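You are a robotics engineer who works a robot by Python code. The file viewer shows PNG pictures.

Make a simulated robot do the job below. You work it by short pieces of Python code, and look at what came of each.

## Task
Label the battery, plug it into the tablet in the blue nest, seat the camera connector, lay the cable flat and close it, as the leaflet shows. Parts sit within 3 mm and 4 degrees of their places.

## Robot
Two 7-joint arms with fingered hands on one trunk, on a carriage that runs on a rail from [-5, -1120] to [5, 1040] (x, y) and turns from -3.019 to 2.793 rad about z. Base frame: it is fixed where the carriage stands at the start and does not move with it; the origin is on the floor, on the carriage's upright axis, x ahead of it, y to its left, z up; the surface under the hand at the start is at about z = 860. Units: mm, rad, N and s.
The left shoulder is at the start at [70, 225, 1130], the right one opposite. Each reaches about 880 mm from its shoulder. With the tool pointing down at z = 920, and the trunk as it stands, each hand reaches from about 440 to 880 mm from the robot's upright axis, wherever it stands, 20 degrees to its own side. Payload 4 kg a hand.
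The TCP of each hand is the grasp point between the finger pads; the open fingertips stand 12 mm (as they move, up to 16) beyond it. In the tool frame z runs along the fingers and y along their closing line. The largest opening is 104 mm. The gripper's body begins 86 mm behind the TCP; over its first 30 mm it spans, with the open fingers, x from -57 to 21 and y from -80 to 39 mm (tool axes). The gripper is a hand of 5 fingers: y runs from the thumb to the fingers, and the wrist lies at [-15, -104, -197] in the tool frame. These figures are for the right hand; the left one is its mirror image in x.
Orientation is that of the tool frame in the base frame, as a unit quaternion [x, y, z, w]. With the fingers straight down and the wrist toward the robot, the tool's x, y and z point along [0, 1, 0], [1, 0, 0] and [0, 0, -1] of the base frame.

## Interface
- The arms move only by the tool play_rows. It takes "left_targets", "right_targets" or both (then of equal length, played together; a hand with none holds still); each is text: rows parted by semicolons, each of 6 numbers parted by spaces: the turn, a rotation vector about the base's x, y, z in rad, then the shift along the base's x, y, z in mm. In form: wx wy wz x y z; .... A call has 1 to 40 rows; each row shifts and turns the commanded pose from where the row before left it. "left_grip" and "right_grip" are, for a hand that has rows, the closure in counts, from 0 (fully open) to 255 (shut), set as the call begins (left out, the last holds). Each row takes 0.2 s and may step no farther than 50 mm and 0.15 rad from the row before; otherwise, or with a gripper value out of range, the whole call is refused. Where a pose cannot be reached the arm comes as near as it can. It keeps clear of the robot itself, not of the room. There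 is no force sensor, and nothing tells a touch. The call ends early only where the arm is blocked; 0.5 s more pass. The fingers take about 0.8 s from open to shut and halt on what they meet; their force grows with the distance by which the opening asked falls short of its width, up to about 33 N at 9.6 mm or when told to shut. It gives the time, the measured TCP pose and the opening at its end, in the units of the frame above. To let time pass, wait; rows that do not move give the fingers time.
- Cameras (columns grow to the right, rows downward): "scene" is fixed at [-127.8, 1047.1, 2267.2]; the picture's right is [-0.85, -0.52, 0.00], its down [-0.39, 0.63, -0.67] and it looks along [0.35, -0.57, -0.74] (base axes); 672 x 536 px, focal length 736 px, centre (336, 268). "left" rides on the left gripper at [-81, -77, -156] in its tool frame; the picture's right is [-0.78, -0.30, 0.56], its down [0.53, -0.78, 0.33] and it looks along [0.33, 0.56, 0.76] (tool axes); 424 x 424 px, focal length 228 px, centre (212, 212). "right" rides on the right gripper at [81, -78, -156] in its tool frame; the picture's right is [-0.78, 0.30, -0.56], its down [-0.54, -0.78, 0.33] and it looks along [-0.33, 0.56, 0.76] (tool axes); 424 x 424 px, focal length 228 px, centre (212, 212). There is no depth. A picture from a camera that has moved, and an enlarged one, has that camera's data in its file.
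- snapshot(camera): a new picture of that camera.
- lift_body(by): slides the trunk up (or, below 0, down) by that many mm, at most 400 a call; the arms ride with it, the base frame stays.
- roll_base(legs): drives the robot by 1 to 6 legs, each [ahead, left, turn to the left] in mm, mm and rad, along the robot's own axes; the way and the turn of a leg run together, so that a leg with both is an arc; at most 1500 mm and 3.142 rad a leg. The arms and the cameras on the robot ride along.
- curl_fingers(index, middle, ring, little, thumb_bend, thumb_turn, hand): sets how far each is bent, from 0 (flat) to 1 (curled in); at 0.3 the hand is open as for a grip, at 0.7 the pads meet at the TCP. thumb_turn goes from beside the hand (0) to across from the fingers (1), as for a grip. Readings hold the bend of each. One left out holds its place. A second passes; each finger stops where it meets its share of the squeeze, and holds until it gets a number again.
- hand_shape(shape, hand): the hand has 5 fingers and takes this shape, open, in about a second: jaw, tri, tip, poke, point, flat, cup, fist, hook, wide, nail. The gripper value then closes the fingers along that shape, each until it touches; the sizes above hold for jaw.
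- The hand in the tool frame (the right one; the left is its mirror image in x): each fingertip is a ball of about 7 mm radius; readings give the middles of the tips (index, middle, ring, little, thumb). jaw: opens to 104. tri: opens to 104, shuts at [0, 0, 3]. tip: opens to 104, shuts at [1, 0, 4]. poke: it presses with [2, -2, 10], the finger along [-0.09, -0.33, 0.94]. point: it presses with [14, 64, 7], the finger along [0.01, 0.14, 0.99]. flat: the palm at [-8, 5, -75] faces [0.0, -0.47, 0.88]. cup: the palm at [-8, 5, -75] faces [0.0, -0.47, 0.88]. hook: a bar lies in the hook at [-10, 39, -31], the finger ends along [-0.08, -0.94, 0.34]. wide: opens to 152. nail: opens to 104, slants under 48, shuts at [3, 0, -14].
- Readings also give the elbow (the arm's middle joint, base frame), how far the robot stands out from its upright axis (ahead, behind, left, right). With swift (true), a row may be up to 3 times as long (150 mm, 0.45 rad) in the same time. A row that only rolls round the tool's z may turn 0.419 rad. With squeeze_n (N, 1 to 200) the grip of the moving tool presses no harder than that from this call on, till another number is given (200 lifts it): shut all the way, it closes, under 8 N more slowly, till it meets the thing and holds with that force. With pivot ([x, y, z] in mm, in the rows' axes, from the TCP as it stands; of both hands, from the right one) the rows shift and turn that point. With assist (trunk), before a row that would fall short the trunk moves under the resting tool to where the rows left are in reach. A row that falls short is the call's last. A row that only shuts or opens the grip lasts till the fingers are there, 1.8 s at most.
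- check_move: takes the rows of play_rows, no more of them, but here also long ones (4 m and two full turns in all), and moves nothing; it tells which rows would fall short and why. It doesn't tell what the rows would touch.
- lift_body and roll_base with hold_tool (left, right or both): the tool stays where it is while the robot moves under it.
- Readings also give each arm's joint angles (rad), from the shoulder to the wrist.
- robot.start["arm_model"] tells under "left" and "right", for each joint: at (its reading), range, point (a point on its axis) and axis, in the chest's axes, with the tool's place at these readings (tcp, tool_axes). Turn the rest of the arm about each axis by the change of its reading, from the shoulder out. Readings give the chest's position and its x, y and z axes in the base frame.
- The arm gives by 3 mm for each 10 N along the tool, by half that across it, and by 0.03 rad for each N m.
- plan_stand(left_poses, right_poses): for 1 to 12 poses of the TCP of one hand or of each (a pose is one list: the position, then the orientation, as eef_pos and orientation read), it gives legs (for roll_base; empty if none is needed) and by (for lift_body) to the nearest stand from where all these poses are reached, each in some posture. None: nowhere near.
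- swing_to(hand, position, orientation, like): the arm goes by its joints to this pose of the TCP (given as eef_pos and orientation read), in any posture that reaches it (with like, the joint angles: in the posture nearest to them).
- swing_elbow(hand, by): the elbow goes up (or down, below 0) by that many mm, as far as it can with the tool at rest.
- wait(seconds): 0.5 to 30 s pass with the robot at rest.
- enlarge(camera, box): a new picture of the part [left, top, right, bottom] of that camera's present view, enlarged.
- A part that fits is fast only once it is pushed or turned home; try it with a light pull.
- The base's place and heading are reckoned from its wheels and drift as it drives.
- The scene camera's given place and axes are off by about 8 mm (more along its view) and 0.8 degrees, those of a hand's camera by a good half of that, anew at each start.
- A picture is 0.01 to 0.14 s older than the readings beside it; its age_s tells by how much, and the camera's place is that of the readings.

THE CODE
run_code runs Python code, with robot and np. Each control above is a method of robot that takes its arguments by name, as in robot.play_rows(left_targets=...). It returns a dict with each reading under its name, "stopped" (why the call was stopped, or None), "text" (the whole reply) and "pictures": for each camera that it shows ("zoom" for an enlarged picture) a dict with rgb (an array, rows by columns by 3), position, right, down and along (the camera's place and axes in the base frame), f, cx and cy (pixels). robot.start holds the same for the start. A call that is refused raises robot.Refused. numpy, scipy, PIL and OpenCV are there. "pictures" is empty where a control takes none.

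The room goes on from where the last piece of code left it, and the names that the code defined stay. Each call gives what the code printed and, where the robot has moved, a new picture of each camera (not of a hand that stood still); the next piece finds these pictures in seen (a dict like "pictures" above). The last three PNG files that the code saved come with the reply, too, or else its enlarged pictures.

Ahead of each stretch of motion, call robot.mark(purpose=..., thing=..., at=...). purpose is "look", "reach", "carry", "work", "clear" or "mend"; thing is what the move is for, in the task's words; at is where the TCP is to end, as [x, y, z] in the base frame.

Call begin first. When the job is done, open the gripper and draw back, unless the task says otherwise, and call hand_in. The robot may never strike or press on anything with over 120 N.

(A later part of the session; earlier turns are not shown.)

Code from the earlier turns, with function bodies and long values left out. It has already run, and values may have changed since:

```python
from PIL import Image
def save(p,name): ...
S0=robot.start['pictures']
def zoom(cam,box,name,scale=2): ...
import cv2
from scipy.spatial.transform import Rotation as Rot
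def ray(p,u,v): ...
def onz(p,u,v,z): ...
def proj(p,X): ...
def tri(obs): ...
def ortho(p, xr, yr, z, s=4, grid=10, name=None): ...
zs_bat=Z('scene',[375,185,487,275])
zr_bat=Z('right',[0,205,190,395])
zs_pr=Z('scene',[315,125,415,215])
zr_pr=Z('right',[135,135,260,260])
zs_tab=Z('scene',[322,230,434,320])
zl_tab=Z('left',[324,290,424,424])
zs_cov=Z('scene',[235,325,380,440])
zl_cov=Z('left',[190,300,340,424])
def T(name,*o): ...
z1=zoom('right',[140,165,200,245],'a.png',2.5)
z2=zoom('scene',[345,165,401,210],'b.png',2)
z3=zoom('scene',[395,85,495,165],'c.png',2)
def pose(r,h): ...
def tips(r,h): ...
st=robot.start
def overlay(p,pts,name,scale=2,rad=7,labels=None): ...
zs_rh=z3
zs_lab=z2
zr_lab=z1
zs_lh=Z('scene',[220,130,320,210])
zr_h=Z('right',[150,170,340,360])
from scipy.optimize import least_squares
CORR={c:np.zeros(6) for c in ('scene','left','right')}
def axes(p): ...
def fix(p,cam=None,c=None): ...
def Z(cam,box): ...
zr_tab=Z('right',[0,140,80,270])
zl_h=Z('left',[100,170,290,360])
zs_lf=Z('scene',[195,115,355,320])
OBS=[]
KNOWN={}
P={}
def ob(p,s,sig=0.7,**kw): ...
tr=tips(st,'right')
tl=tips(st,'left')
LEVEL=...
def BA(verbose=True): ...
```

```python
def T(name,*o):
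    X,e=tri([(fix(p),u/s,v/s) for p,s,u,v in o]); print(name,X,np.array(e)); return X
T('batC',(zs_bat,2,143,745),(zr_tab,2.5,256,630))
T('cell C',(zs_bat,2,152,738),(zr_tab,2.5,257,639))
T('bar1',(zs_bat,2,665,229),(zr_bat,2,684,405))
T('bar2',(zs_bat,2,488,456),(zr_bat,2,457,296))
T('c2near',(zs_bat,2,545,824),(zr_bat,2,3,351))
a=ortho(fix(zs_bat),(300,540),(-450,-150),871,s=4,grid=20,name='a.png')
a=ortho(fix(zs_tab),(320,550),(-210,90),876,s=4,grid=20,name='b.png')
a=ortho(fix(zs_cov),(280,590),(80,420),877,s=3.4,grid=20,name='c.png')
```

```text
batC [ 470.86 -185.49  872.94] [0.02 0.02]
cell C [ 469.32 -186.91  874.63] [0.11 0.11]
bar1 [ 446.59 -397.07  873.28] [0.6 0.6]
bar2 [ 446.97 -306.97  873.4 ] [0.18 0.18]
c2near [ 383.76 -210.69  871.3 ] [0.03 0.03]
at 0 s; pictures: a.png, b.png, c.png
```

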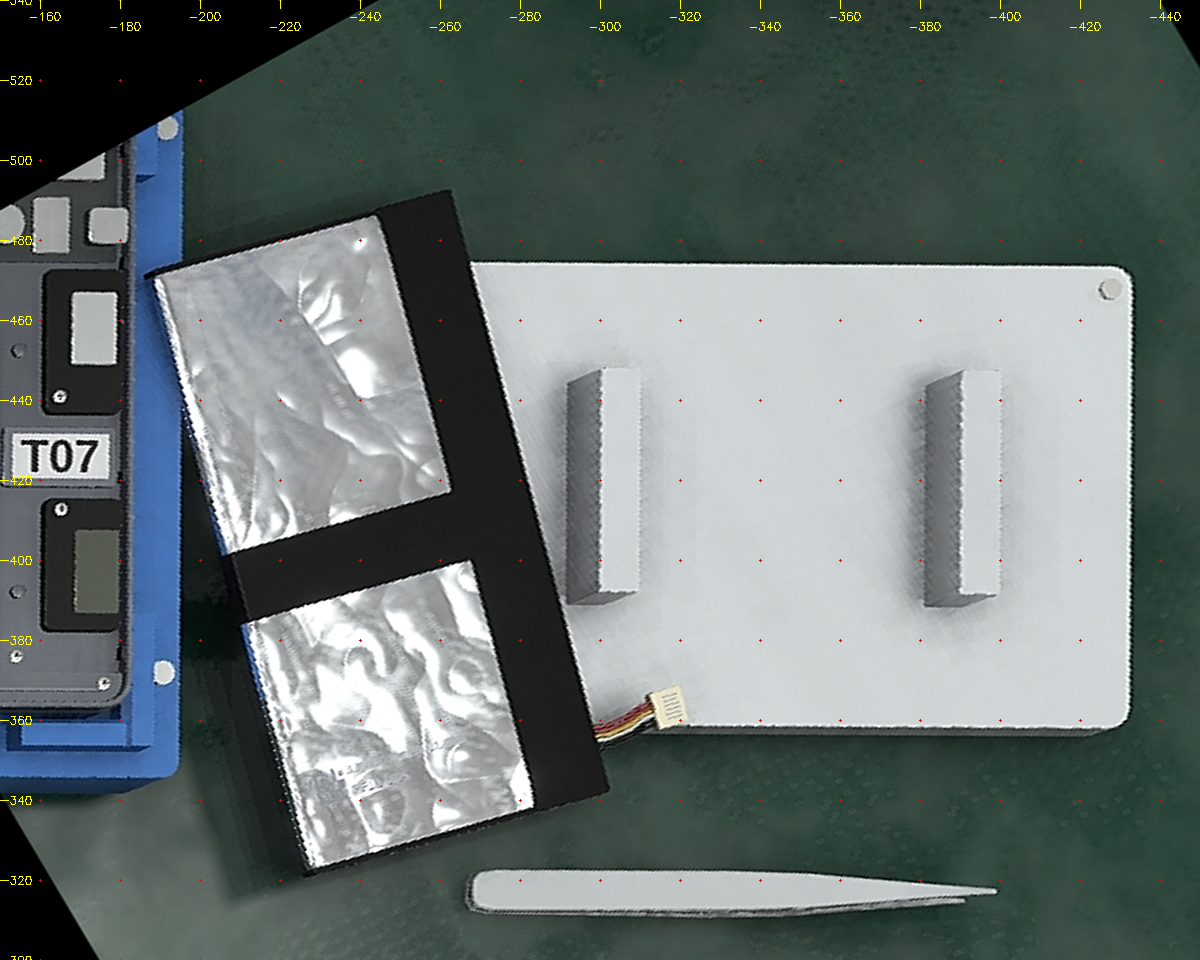

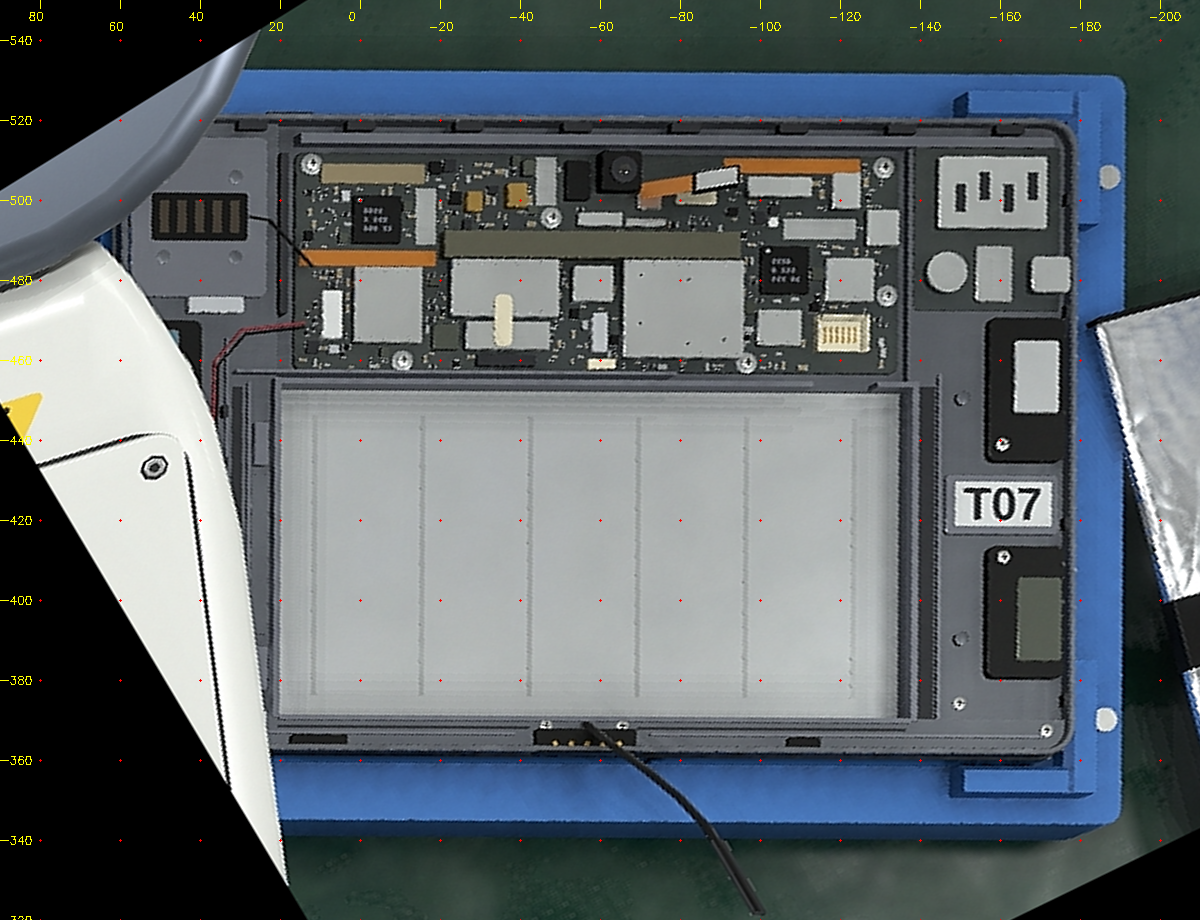

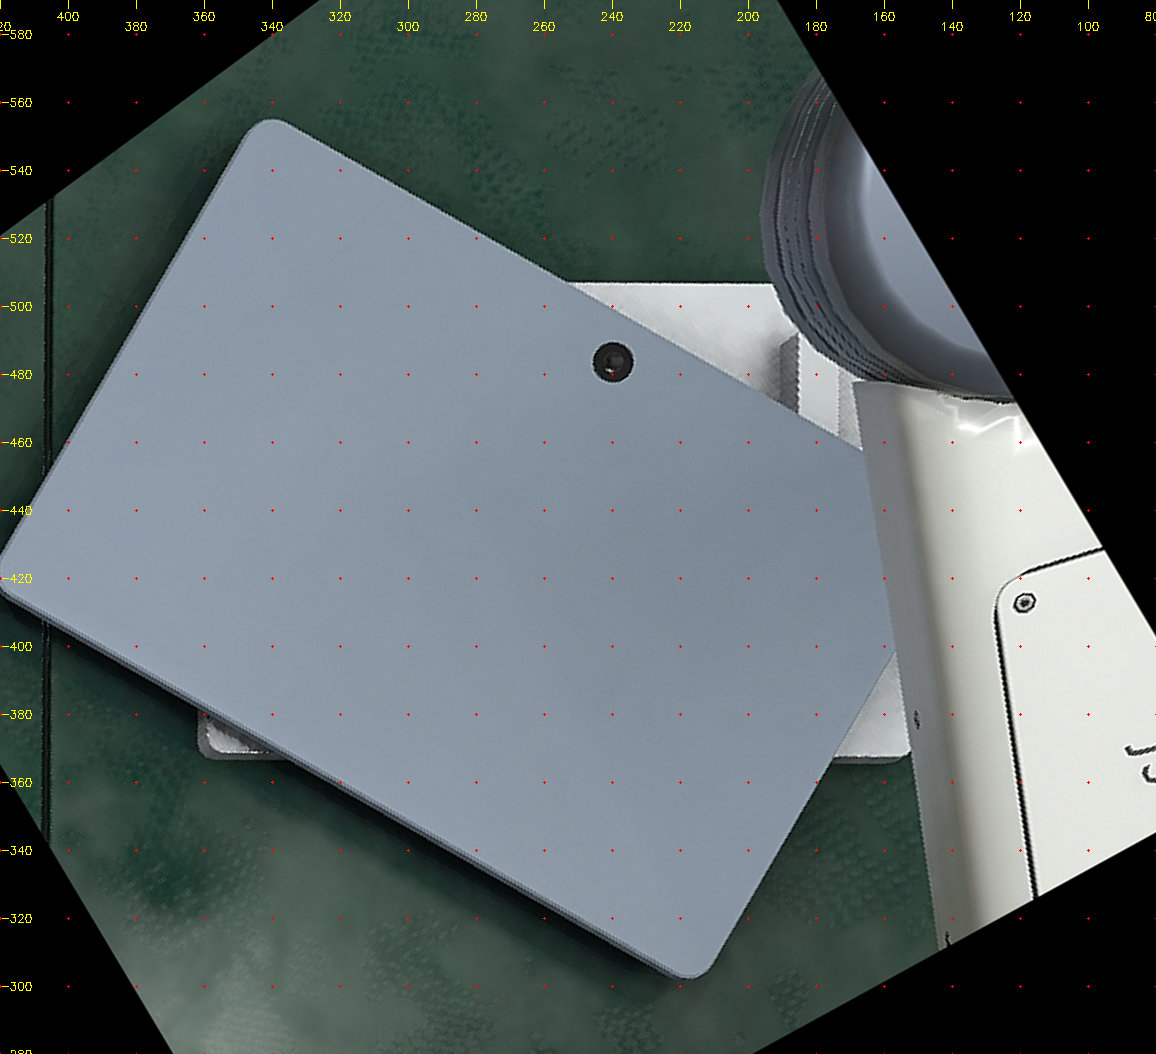

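```python
R0=np.array([[0,1,0],[1,0,0],[0,0,-1.]]).T
def Rz(d): return Rot.from_euler('z',d,degrees=True).as_matrix()
def Rx(d): return Rot.from_euler('x',d,degrees=True).as_matrix()
def Ry(d): return Rot.from_euler('y',d,degrees=True).as_matrix()
def RY(yaw,tx=0,ty=0): return Rz(yaw)@R0@Rx(tx)@Ry(ty)
def q(R): return Rot.from_matrix(R).as_quat().tolist()
def PL(p,R): return [float(a) for a in p]+q(R)
rp=[PL((365,-257.6,872),RY(-74)),PL((411,-101,880),RY(0)),PL((566,-328,922),RY(56)),PL((380,-24,888),RY(90))]
lp=[PL((467,-121,890),RY(-45)),PL((503,-85,890),RY(-45)),PL((330,-57,900),RY(-45))]
for a in rp: print(robot.plan_stand(right_poses=[a])['text'])
print(robot.plan_stand(right_poses=rp,left_poses=lp))
AM=st['arm_model']
def fk(h,qq):
    m=AM[h]; R=np.eye(3); t=np.zeros(3); pts=[]
    for i in range(7):
        a=np.array(m['axis'][i]);p=np.array(m['point'][i]); pts.append(R@p+t)
        Ri=Rot.from_rotvec(a/np.linalg.norm(a)*(qq[i]-m['at'][i])).as_matrix()
        t=t+R@(p-Ri@p); R=R@Ri
    return R@np.array(m['tcp'])+t,R@np.array(m['tool_axes']).T,np.array(pts)
def ik(h,p,R,q0,chest=(0,0,1131),head=0):
    rg=np.array(AM[h]['range']); Rc=Rz(np.degrees(head)); pl=Rc.T@(np.array(p)-chest); Rl=Rc.T@R
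    mid=rg.mean(1);half=(rg[:,1]-rg[:,0])/2
    def f(x):
        a,B,_=fk(h,x); return np.concatenate([a-pl,200*Rot.from_matrix(B@Rl.T).as_rotvec(),2*((x-mid)/half)**4,0.3*(x-q0)])
    s=least_squares(f,np.clip(q0,rg[:,0]+.01,rg[:,1]-.01),bounds=(rg[:,0],rg[:,1]))
    return s.x,np.linalg.norm(s.fun[:6]),np.min(np.minimum(s.x-rg[:,0],rg[:,1]-s.x)),Rc@fk(h,s.x)[2][3]+chest
for dz in (0,100,200,300):
    q0=np.array(AM['right']['at']);print(dz)
    for a in rp:
        q0,e,mg,el=ik('right',a[:3],Rot.from_quat(a[3:]).as_matrix(),q0,(0,0,1131+dz)); print('  R',q0,round(e,1),round(mg,2),el)
    q0=np.array(AM['left']['at'])
    for a in lp:
        q0,e,mg,el=ik('left',a[:3],Rot.from_quat(a[3:]).as_matrix(),q0,(0,0,1131+dz)); print('  L',q0,round(e,1),round(mg,2),el)
```

```text
legs: []
by: 0.0
legs: []
by: 0.0
legs: []
by: 0.0
legs: []
by: 0.0
{'stopped': None, 'text': 'legs: []\nby: 0.0', 'legs': [], 'by': 0.0, 'pictures': {}}
0
  R [-1.03  2.5   0.73  2.43 -1.78  1.57 -0.17] 0.1 0.07 [ 318.46 -417.97 1261.62]
  R [-1.15  2.57  0.93  2.44 -2.31  1.26 -1.09] 4.1 0.0 [ 343.33 -396.78 1239.69]
  R [-0.74  2.55 -0.    1.59 -2.78 -0.65 -1.71] 0.1 0.01 [ 275.2  -414.21 1326.25]
  R [-0.97  2.57  0.6   2.27 -2.86 -0.04 -1.9 ] 39.6 0.0 [ 319.36 -400.7  1282.61]
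  L [ 1.4   0.23 -1.53  1.86  0.91 -1.2   0.92] 0.0 0.63 [ 400.52  283.76 1073.79]
  L [ 1.37  0.33 -1.48  1.83  0.96 -1.15  0.78] 0.0 0.69 [ 392.2   315.96 1068.7 ]
  L [ 1.55  0.34 -1.69  2.39  0.83 -1.33  1.37] 0.0 0.13 [ 397.06  319.39 1121.45]
100
  R [ 1.55  0.76 -2.19  2.3  -2.15  1.76 -0.18] 0.0 0.21 [ 328.12 -446.72 1215.31]
  R [ 1.43  0.65 -2.03  2.31 -2.68  1.44 -1.23] 0.0 0.19 [ 347.59 -416.26 1182.04]
  R [ 2.02  1.02 -2.57  1.83 -1.85  0.26 -3.  ] 62.4 0.0 [ 245.96 -509.24 1296.38]
  R [ 1.96  0.33 -2.56  2.08 -2.29  0.01 -2.46] 0.0 0.01 [ 377.61 -323.2  1339.47]
  L [ 1.09  0.23 -1.5   1.78  0.65 -1.16  0.82] 0.0 0.63 [ 369.05  282.04 1078.41]
  L [ 1.07  0.31 -1.42  1.74  0.72 -1.11  0.67] 0.0 0.71 [ 360.66  309.9  1075.19]
  L [ 1.04  0.39 -1.63  2.29  0.46 -1.39  1.11] 0.0 0.22 [ 347.51  336.36 1068.03]
200
  R [ 1.23  0.72 -2.13  2.08 -2.39  1.71 -0.21] 0.0 0.3 [ 317.59 -437.25 1232.59]
  R [ 1.37  0.5  -2.29  2.1  -2.86  1.29 -1.01] 0.1 0.0 [ 367.39 -374.04 1257.64]
  R [ 1.67  0.88 -2.57  1.39 -2.86 -0.4  -2.02] 28.2 0.0 [ 295.09 -480.61 1336.86]
  R [ 1.61  0.37 -2.47  1.89 -2.38  0.09 -2.59] 0.0 0.09 [ 391.46 -337.63 1328.33]
  L [ 0.84  0.2  -1.45  1.6   0.46 -1.02  0.7 ] 0.0 0.6 [ 323.32  273.05 1108.53]
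  L [ 0.82  0.26 -1.35  1.56  0.54 -0.98  0.53] 0.0 0.66 [ 315.94  294.55 1105.95]
  L [ 0.5   0.41 -1.37  2.1   0.17 -1.26  0.72] 0.0 0.41 [ 226.41  342.29 1052.17]
300
  R [ 1.    0.63 -2.09  1.79 -2.54  1.57 -0.24] 0.0 0.32 [ 303.58 -412.09 1268.3 ]
  R [ 1.33  0.21 -2.57  1.8  -2.86  1.13 -0.7 ] 8.9 0.0 [ 391.17 -285.83 1335.19]
  R [ 1.44  0.7  -2.57  1.11 -2.8  -0.47 -2.02] 0.1 0.0 [ 332.65 -435.64 1379.23]
  R [ 1.33  0.33 -2.43  1.62 -2.48  0.04 -2.64] 0.0 0.13 [ 382.78 -323.9  1339.24]
  L [ 0.68  0.13 -1.44  1.32  0.35 -0.79  0.62] 0.0 0.53 [ 286.73  250.31 1169.55]
  L [ 0.68  0.18 -1.34  1.28  0.45 -0.75  0.45] 0.0 0.58 [ 285.57  267.75 1170.86]
  L [ 0.27  0.37 -1.27  1.83  0.03 -0.99  0.58] 0.0 0.69 [ 162.23  329.62 1120.33]
at 0 s; pictures: scene
```

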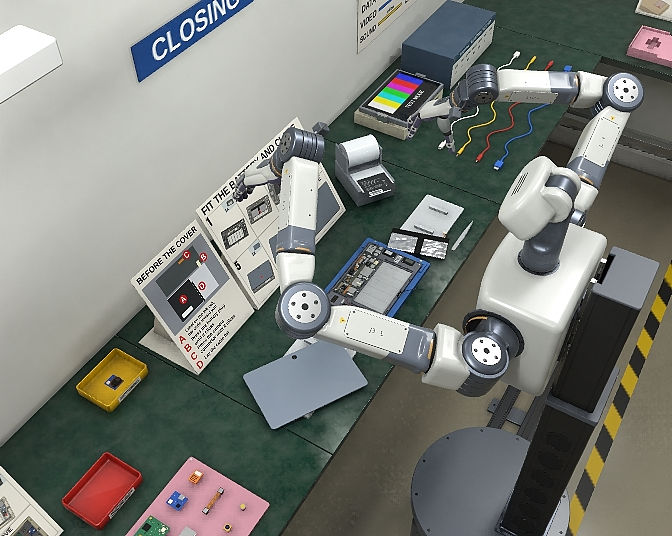

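```python
from scipy.spatial.transform import Slerp
from scipy.interpolate import PchipInterpolator
last=st
CMD={h:pose(st,h) for h in ('left','right')}
def path(start,wps,n=None,v=30,w=0.11):
    """smooth rows through waypoints [(p,R),...]; v mm and w rad per row at most"""
    ps=[np.array(start[0],float)]+[np.array(a[0],float) for a in wps]
    Rs=Rot.from_matrix([start[1]]+[a[1] for a in wps])
    d=np.array([max(np.linalg.norm(ps[i+1]-ps[i])/(wps[i][2] if len(wps[i])>2 else v),(Rs[i+1]*Rs[i].inv()).magnitude()/w,1e-3) for i in range(len(wps))])
    s=np.concatenate([[0],np.cumsum(d)])
    if n is None: n=int(np.ceil(s[-1]+min(2,s[-1]*0.5)))
    n=max(n,1)
    prof=np.minimum(np.minimum(np.arange(1,n+1),np.arange(n,0,-1))/2.5,1); u=np.concatenate([[0],np.cumsum(prof)]); u=np.clip(u/u[-1]*s[-1],0,s[-1])
    pp=PchipInterpolator(s,np.array(ps))(u); RR=Slerp(s,Rs)(u)
    return [(pp[i],RR[i].as_matrix()) for i in range(n+1)]
def rows(pth):
    return '; '.join(' '.join(['%.5f'%a for a in Rot.from_matrix(b[1]@a_[1].T).as_rotvec()]+['%.3f'%a for a in b[0]-a_[0]]) for a_,b in zip(pth[:-1],pth[1:]))
def chk(h,wps,start=None):
    r=robot.check_move(**{h+'_targets':rows([start or CMD[h]]+[w[:2] for w in wps])}); print(r['text']); return r
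A_=lambda *a: np.array(a,float)
chk('right',[(A_(365,-257.6,950),RY(-74)),(A_(365,-257.6,872),RY(-74)),(A_(365,-257.6,930),RY(-74)),(A_(411,-101,930),RY(0)),(A_(411,-101,880),RY(0)),(A_(411,-101,960),RY(0)),(A_(566,-328,980),RY(56)),(A_(566,-328,922),RY(56)),(A_(380,-24,950),RY(90)),(A_(380,-24,888),RY(90))])
chk('left',[(A_(365,-257.6,950),RY(-74)),(A_(365,-257.6,872),RY(-74)),(A_(365,-257.6,930),RY(-74)),(A_(411,-101,930),RY(0)),(A_(411,-101,880),RY(0))])
rng=np.random.default_rng(0)
def multi(h,p,R,chest=(0,0,1131),head=0,N=14):
    rg=np.array(AM[h]['range']);out=[]
    for i in range(N):
        x,e,mg,el=ik(h,p,R,rng.uniform(rg[:,0],rg[:,1]),chest,head)
        if e<1 and not any(np.abs(x-o[0]).max()<.4 for o in out): out.append((x,mg,el))
    for x,mg,el in sorted(out,key=lambda o:-o[1])[:4]: print('   ',x,round(mg,2),el)
    return out
for a in rp:
    print(a[:3]); multi('right',a[:3],Rot.from_quat(a[3:]).as_matrix())
```

```text
right hand would fall short: row 5, 7, 8, 9, 10 (row 5: joint 1, 2 at its end (1 is at the shoulder); short by 8.0 mm and 0.0 rad; another posture of the arm reaches the last pose; with assist the robot looks for a place from which the rows are in reach)
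right fingertips at the last pose, as now bent (base frame): [[374.0, 34.0, 886.0], [391.0, 35.0, 885.0], [408.0, 35.0, 889.0], [423.0, 33.0, 908.0], [380.0, -83.0, 887.0]]
every row is in reach
left fingertips at the last pose, as now bent (base frame): [[469.0, -107.0, 877.0], [470.0, -90.0, 876.0], [471.0, -73.0, 880.0], [468.0, -58.0, 899.0], [352.0, -100.0, 878.0]]
[365.0, -257.6, 872.0]
    [ 1.92  0.77 -2.21  2.43 -1.85  1.76 -0.22] 0.08 [ 313.57 -450.47 1207.62]
    [ 1.86  0.8  -2.14  2.43  1.28 -1.82  2.9 ] 0.08 [ 311.34 -457.65 1191.48]
    [-1.05  2.49  0.75  2.43  1.35 -1.59  2.96] 0.04 [ 318.09 -421.82 1256.49]
    [ 0.13 -0.38 -0.1   2.43  1.95  2.01 -2.6 ] 0.0 [129.29 -96.48 821.16]
[411.0, -101.0, 880.0]
    [ 1.69  0.68 -1.91  2.44 -2.35  1.49 -1.28] 0.08 [ 345.01 -424.44 1155.97]
    [ 1.56  0.71 -1.79  2.44  0.76 -1.56  1.79] 0.08 [ 341.01 -431.27 1124.73]
    [ 0.16 -0.18 -0.38  2.44 -0.36 -2.01  0.11] 0.0 [ 141.96 -156.86  805.1 ]
[566.0, -328.0, 922.0]
    [ 1.23  1.15 -1.14  1.59  1.8  -1.15 -0.64] 0.86 [ 218.88 -528.1  1086.3 ]
    [ 1.48  1.18 -1.48  1.59 -1.22  1.04  2.47] 0.54 [ 218.28 -531.44 1119.2 ]
    [ 1.09  1.12 -0.95  1.59 -1.41  1.22  2.52] 0.49 [ 220.36 -523.57 1065.55]
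    [ 2.05 -0.17  2.26  1.59  1.59  1.41  0.87] 0.23 [ 376.14 -181.82 1273.99]
[380.0, -24.0, 888.0]
    [ 1.41  0.75 -1.55  2.18  1.54 -0.93 -0.18] 0.34 [ 329.13 -442.25 1089.94]
    [ 0.96  0.65 -1.04  2.18  1.38 -1.3  -0.23] 0.34 [ 306.03 -417.33  978.25]
    [ 0.84  0.58 -0.9   2.18 -1.82  1.43  2.88] 0.12 [ 295.6  -398.46  943.79]
    [-1.11  2.57  0.89  2.18 -1.24  0.39  2.83] 0.0 [ 338.3  -397.24 1250.91]
at 0 s; pictures: scene
```

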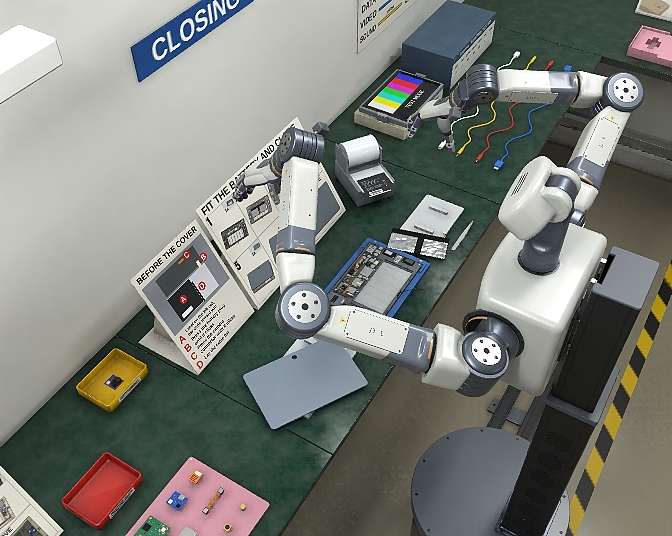

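```python
qr0=np.array(AM['right']['at'])
for tgt,yaw in (((520,-370,1050),75),((500,-380,1060),80)):
    x,e,mg,el=ik('right',tgt,RY(yaw),np.array([1.3,1.1,-1.2,1.7,1.7,-1.1,-.4])); print(x,e,mg,el)
    for s in np.linspace(0,1,11):
        p,R,pts=fk('right',qr0+(x-qr0)*s); print(round(s,1),p+[0,0,1131],R[:,2],pts[3]+[0,0,1131])
    cam=dict(position=np.array(tgt)+RY(yaw)@[81,-78,-156],right=RY(yaw)@[-.78,.30,-.56],down=RY(yaw)@[-.54,-.78,.33],along=RY(yaw)@[-.33,.56,.76],f=228,cx=212,cy=212)
    print(proj(cam,[P['batA'],P['batB'],[471,-185,873],[322,-227,870],[370,20,875],[452,20,875],[370,-135,875],[452,-135,875],P['lab1'],P['lab2'],P['lab3'],P['lab4']]).round().tolist())
print(onz(fix(S0['scene']),370,402,861),onz(fix(S0['scene']),470,252,861))
```

```text
[ 1.64  1.2  -1.31  1.47  2.11 -1.54 -0.96] 0.008810524853194513 0.46941956311927746 [ 209.45 -535.44 1145.61]
0.0 [ 448.3 -356.7 1114.8] [ 0.  0. -1.] [  70.6 -534.9 1272.4]
0.1 [ 464.34 -300.06 1159.79] [ 0.08  0.59 -0.8 ] [  57.56 -545.84 1244.74]
0.2 [ 489.21 -289.62 1246.64] [ 0.21  0.94 -0.29] [  52.57 -554.41 1215.97]
0.3 [ 518.36 -341.74 1331.56] [0.34 0.88 0.32] [  55.59 -560.51 1188.08]
0.4 [ 550.34 -437.88 1370.42] [0.48 0.47 0.75] [  66.09 -564.1  1163.02]
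0.5 [ 584.47 -535.36 1342.89] [ 0.6  -0.09  0.79] [  83.09 -565.19 1142.54]
0.6 [ 615.37 -591.51 1261.17] [ 0.71 -0.53  0.47] [ 105.22 -563.8  1128.1 ]
0.7 [ 631.69 -585.68 1160.1 ] [ 0.73 -0.68 -0.05] [ 130.82 -560.01 1120.77]
0.8 [ 621.78 -526.65 1077.74] [ 0.62 -0.54 -0.56] [ 158.02 -553.92 1121.2 ]
0.9 [ 581.92 -443.78 1039.08] [ 0.36 -0.26 -0.89] [ 184.87 -545.68 1129.57]
1.0 [ 520. -370. 1050.] [ 0. -0. -1.] [ 209.45 -535.44 1145.61]
[[140.0, 205.0], [10.0, 196.0], [138.0, 160.0], [19.0, 138.0], [112.0, 51.0], [153.0, 77.0], [83.0, 107.0], [135.0, 132.0], [235.0, 265.0], [204.0, 310.0], [166.0, 268.0], [203.0, 228.0]]
[ 1.71  1.24 -1.37  1.48  2.17 -1.6  -1.04] 0.011006595394259543 0.408023191006589 [ 198.4  -539.76 1152.74]
0.0 [ 448.3 -356.7 1114.8] [ 0.  0. -1.] [  70.6 -534.9 1272.4]
0.1 [ 464.13 -299.78 1161.34] [ 0.08  0.59 -0.8 ] [  56.51 -545.51 1245.55]
0.2 [ 488.76 -290.44 1250.35] [ 0.21  0.93 -0.28] [  50.54 -553.91 1217.44]
0.3 [ 517.22 -345.25 1336.6 ] [0.35 0.88 0.33] [  52.66 -560.01 1190.14]
0.4 [ 547.87 -444.53 1374.83] [0.48 0.46 0.75] [  62.31 -563.78 1165.66]
0.5 [ 580.08 -543.89 1344.97] [ 0.61 -0.1   0.79] [  78.47 -565.21 1145.8 ]
0.6 [ 608.43 -599.83 1260.83] [ 0.71 -0.54  0.46] [  99.71 -564.34 1132.04]
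0.7 [ 621.47 -592.37 1159.09] [ 0.73 -0.68 -0.07] [ 124.29 -561.24 1125.48]
0.8 [ 607.77 -532.12 1078.71] [ 0.62 -0.54 -0.57] [ 150.27 -556.02 1126.73]
0.9 [ 564.34 -450.14 1044.22] [ 0.36 -0.26 -0.9 ] [ 175.64 -548.81 1135.93]
1.0 [ 500. -380. 1060.] [ 0. -0. -1.] [ 198.4  -539.76 1152.74]
[[157.0, 208.0], [44.0, 191.0], [158.0, 166.0], [56.0, 140.0], [141.0, 67.0], [176.0, 91.0], [113.0, 116.0], [157.0, 141.0], [242.0, 271.0], [211.0, 311.0], [178.0, 268.0], [215.0, 233.0]]
[278.58 246.28 861.  ] [ 277.97 -294.31  861.  ]
at 0 s; pictures: none, as the robot has not moved
```

```python
def show(r,hs=('left','right')):
    print('t',r['time_s'],'stopped',r['stopped'])
    for h in hs:
        p,R=pose(r,h)
        print(h,p,'err',p-CMD[h][0],np.degrees(Rot.from_matrix(R@CMD[h][1].T).as_rotvec()),'gap',r[h+'_finger_gap'],'q',r[h+'_joint angles'],'elbow',r[h+'_elbow'])
        print('   tips',r[h+'_fingertips'],r[h+'_bend'])
def upd(r):
    global last
    last=r
    for c,p in r['pictures'].items(): p['cam']=c
    return r
tg=A_(510,-380,1055)
robot.mark(purpose='reach',thing='label',at=tg.tolist())
try:
    r=upd(robot.swing_to(hand='right',position=tg.tolist(),orientation=q(RY(75)),like=[1.64,1.2,-1.31,1.47,2.11,-1.54,-0.96]))
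    CMD['right']=(tg,RY(75)); show(r); print(r['text'])
except robot.Refused as e: print('refused',e)
```

```text
t 5.2 stopped None
left [ 628.2   91.  1180.5] err [ 0.  -0.1  0.4] [0. 0. 0.] gap 103.5 q [1.836, 0.408, -1.197, 1.396, 1.187, -1.71, 0.897] elbow [376.0, 343.9, 1214.2]
   tips [[-6.2, 58.1, 3.4], [11.2, 60.0, 3.7], [27.7, 60.3, -0.3], [43.4, 57.3, -19.2], [-0.3, -58.6, 1.7]] [0.3, 0.3, 0.3, 0.3, 0.3, 0.97]
right [ 509.8 -381.4 1054.7] err [-0.2 -1.4 -0.3] [-0.03 -0.23  0.07] gap 103.7 q [1.595, 1.229, -1.227, 1.48, 2.096, -1.58, -0.955] elbow [201.3, -538.5, 1136.9]
   tips [[6.2, 57.6, 3.1], [-10.5, 58.7, 4.7], [-27.2, 59.2, 0.2], [-43.0, 57.4, -18.5], [-0.2, -59.0, 2.2]] [0.3, 0.3, 0.3, 0.3, 0.3, 0.97]
time_s: 5.2
left_eef_pos: [628.2, 91.0, 1180.5]
left_orientation: [0.706, 0.708, 0.0, 0.0]
left_finger_gap: 103.5
left_shape: jaw
left_bend: [0.3, 0.3, 0.3, 0.3, 0.3, 0.97]
left_fingertips: [[-6.2, 58.1, 3.4], [11.2, 60.0, 3.7], [27.7, 60.3, -0.3], [43.4, 57.3, -19.2], [-0.3, -58.6, 1.7]]
left_joint angles: [1.836, 0.408, -1.197, 1.396, 1.187, -1.71, 0.897]
left_elbow: [376.0, 343.9, 1214.2]
right_eef_pos: [509.8, -381.4, 1054.7]
right_orientation: [0.13, 0.992, 0.0, 0.002]
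right_finger_gap: 103.7
right_shape: jaw
right_bend: [0.3, 0.3, 0.3, 0.3, 0.3, 0.97]
right_fingertips: [[6.2, 57.6, 3.1], [-10.5, 58.7, 4.7], [-27.2, 59.2, 0.2], [-43.0, 57.4, -18.5], [-0.2, -59.0, 2.2]]
right_joint angles: [1.595, 1.229, -1.227, 1.48, 2.096, -1.58, -0.955]
right_elbow: [201.3, -538.5, 1136.9]
trunk travel left (down, up): [-625.0, 315.0]
robot x, y, heading: [1.9, 1.1, 0.0]
stands out: [705.0, 228.0, 1261.0, 1340.0]
chest position: [0.4, -0.2, 1127.0]
chest axes: [[1.0, 0.0, 0.0001], [0.0, 1.0, 0.0], [-0.0001, 0.0, 1.0]]
at 5 s; pictures: scene, right
```

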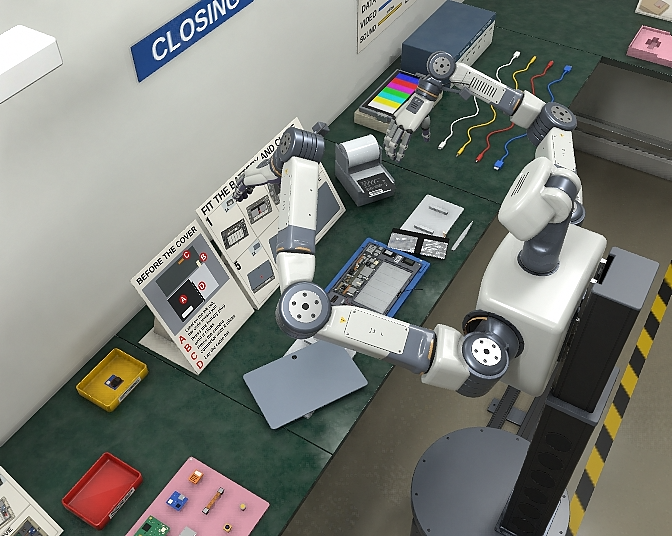

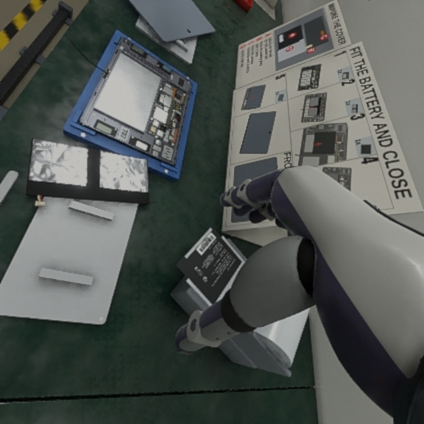

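```python
def ZS(cam,box,name,scale=None):
    p=Z(cam,box); im=Image.fromarray(p['rgb']); scale=scale or (2 if cam=='scene' else 2.5)
    im.resize((int(im.width*scale),int(im.height*scale)),Image.LANCZOS).save(name); return p
r1_tab=ZS('right',[55,25,205,185],'a.png')
r1_bat=ZS('right',[15,120,160,265],'b.png')
r1_lab=ZS('right',[165,215,255,305],'c.png')
```

```text
at 5 s; pictures: a.png, b.png, c.png
```

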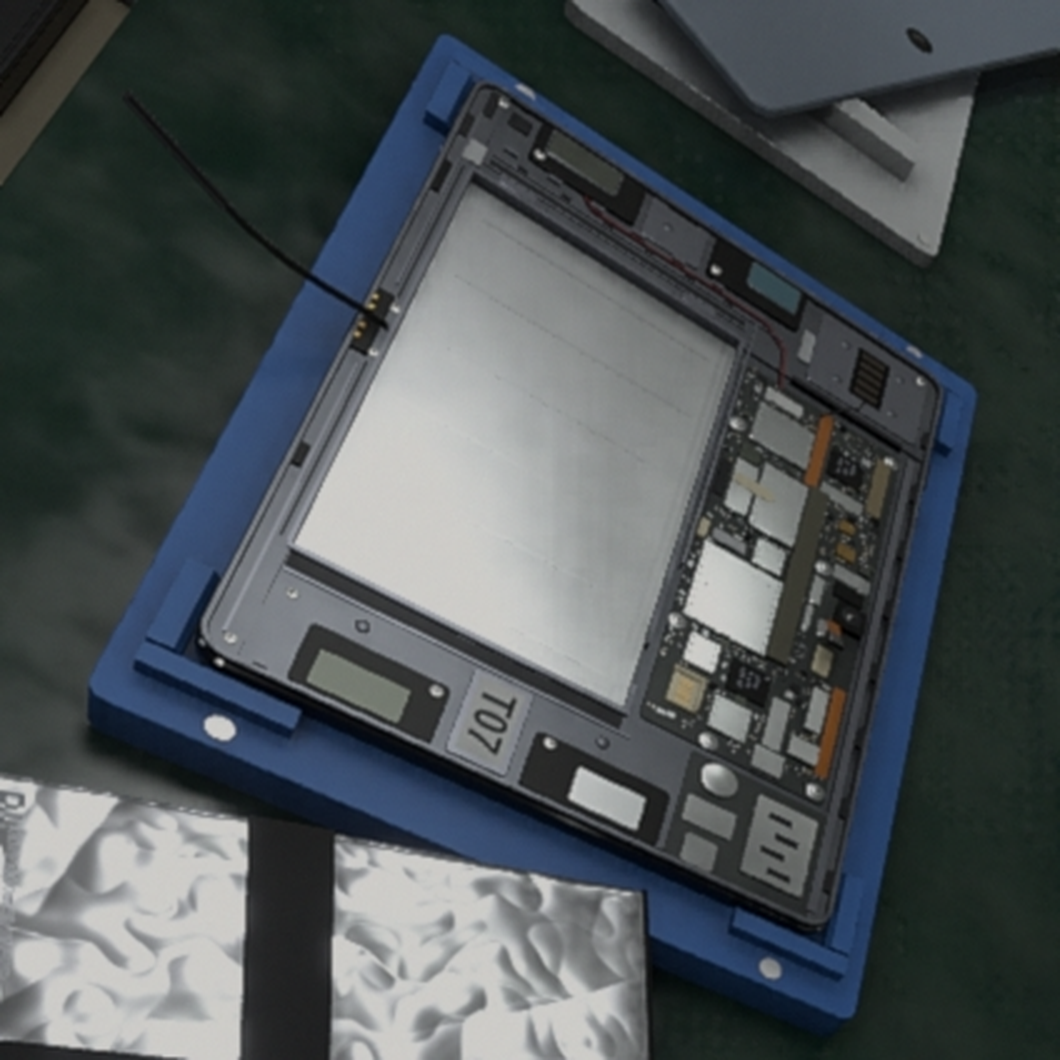

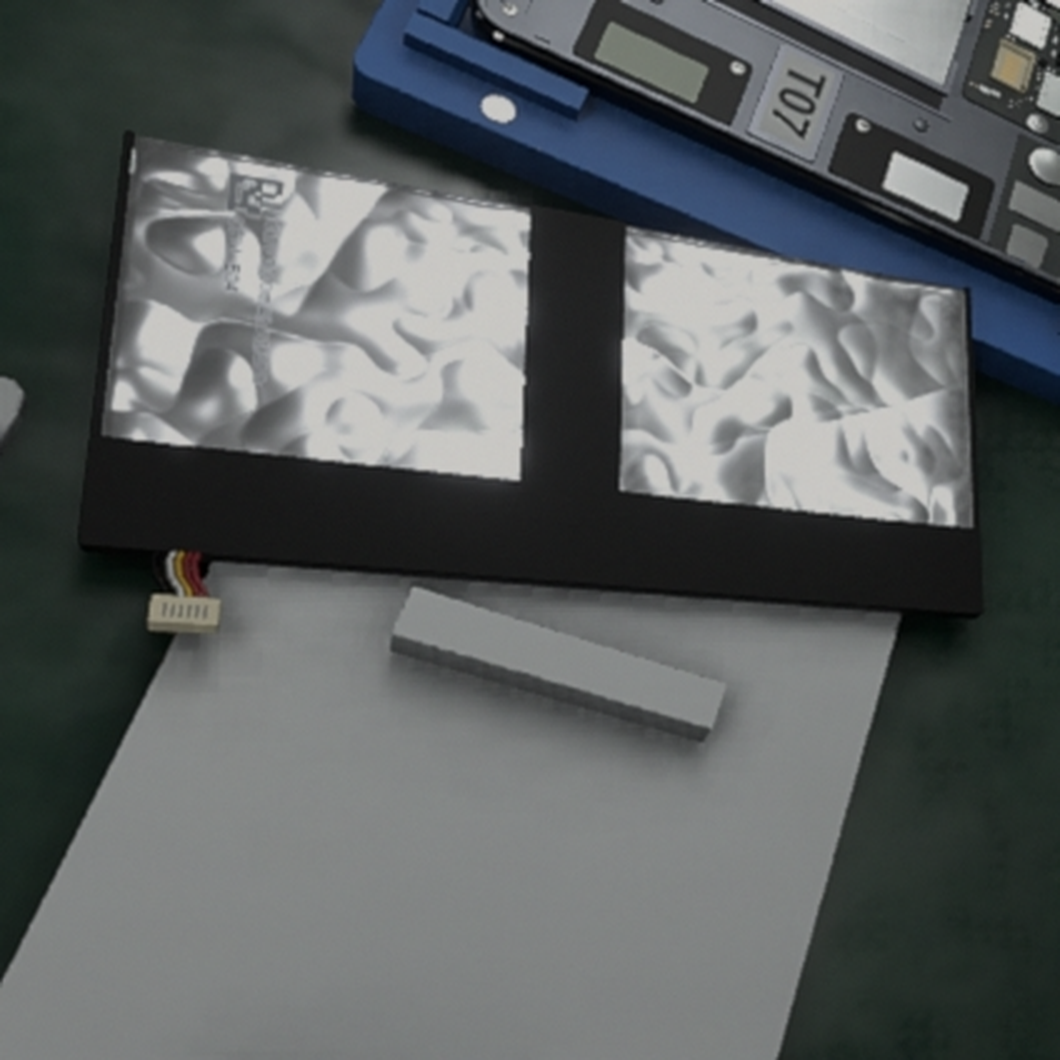

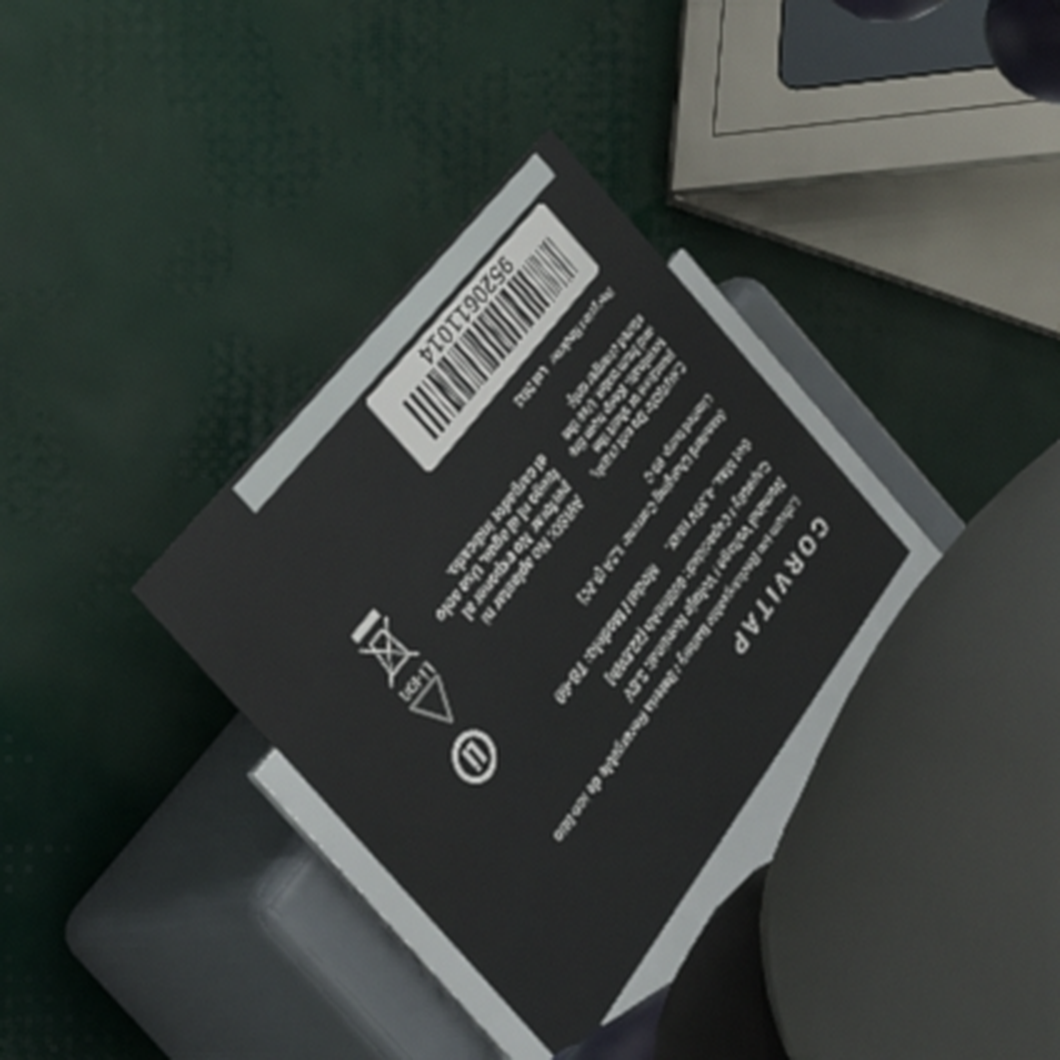

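```python
r1_lf=ZS('right',[290,120,370,200],'a.png')
r1_card=ZS('right',[262,5,342,85],'b.png')
r1_st=ZS('right',[0,200,140,340],'c.png')
```

```text
at 5 s; pictures: a.png, b.png, c.png
```

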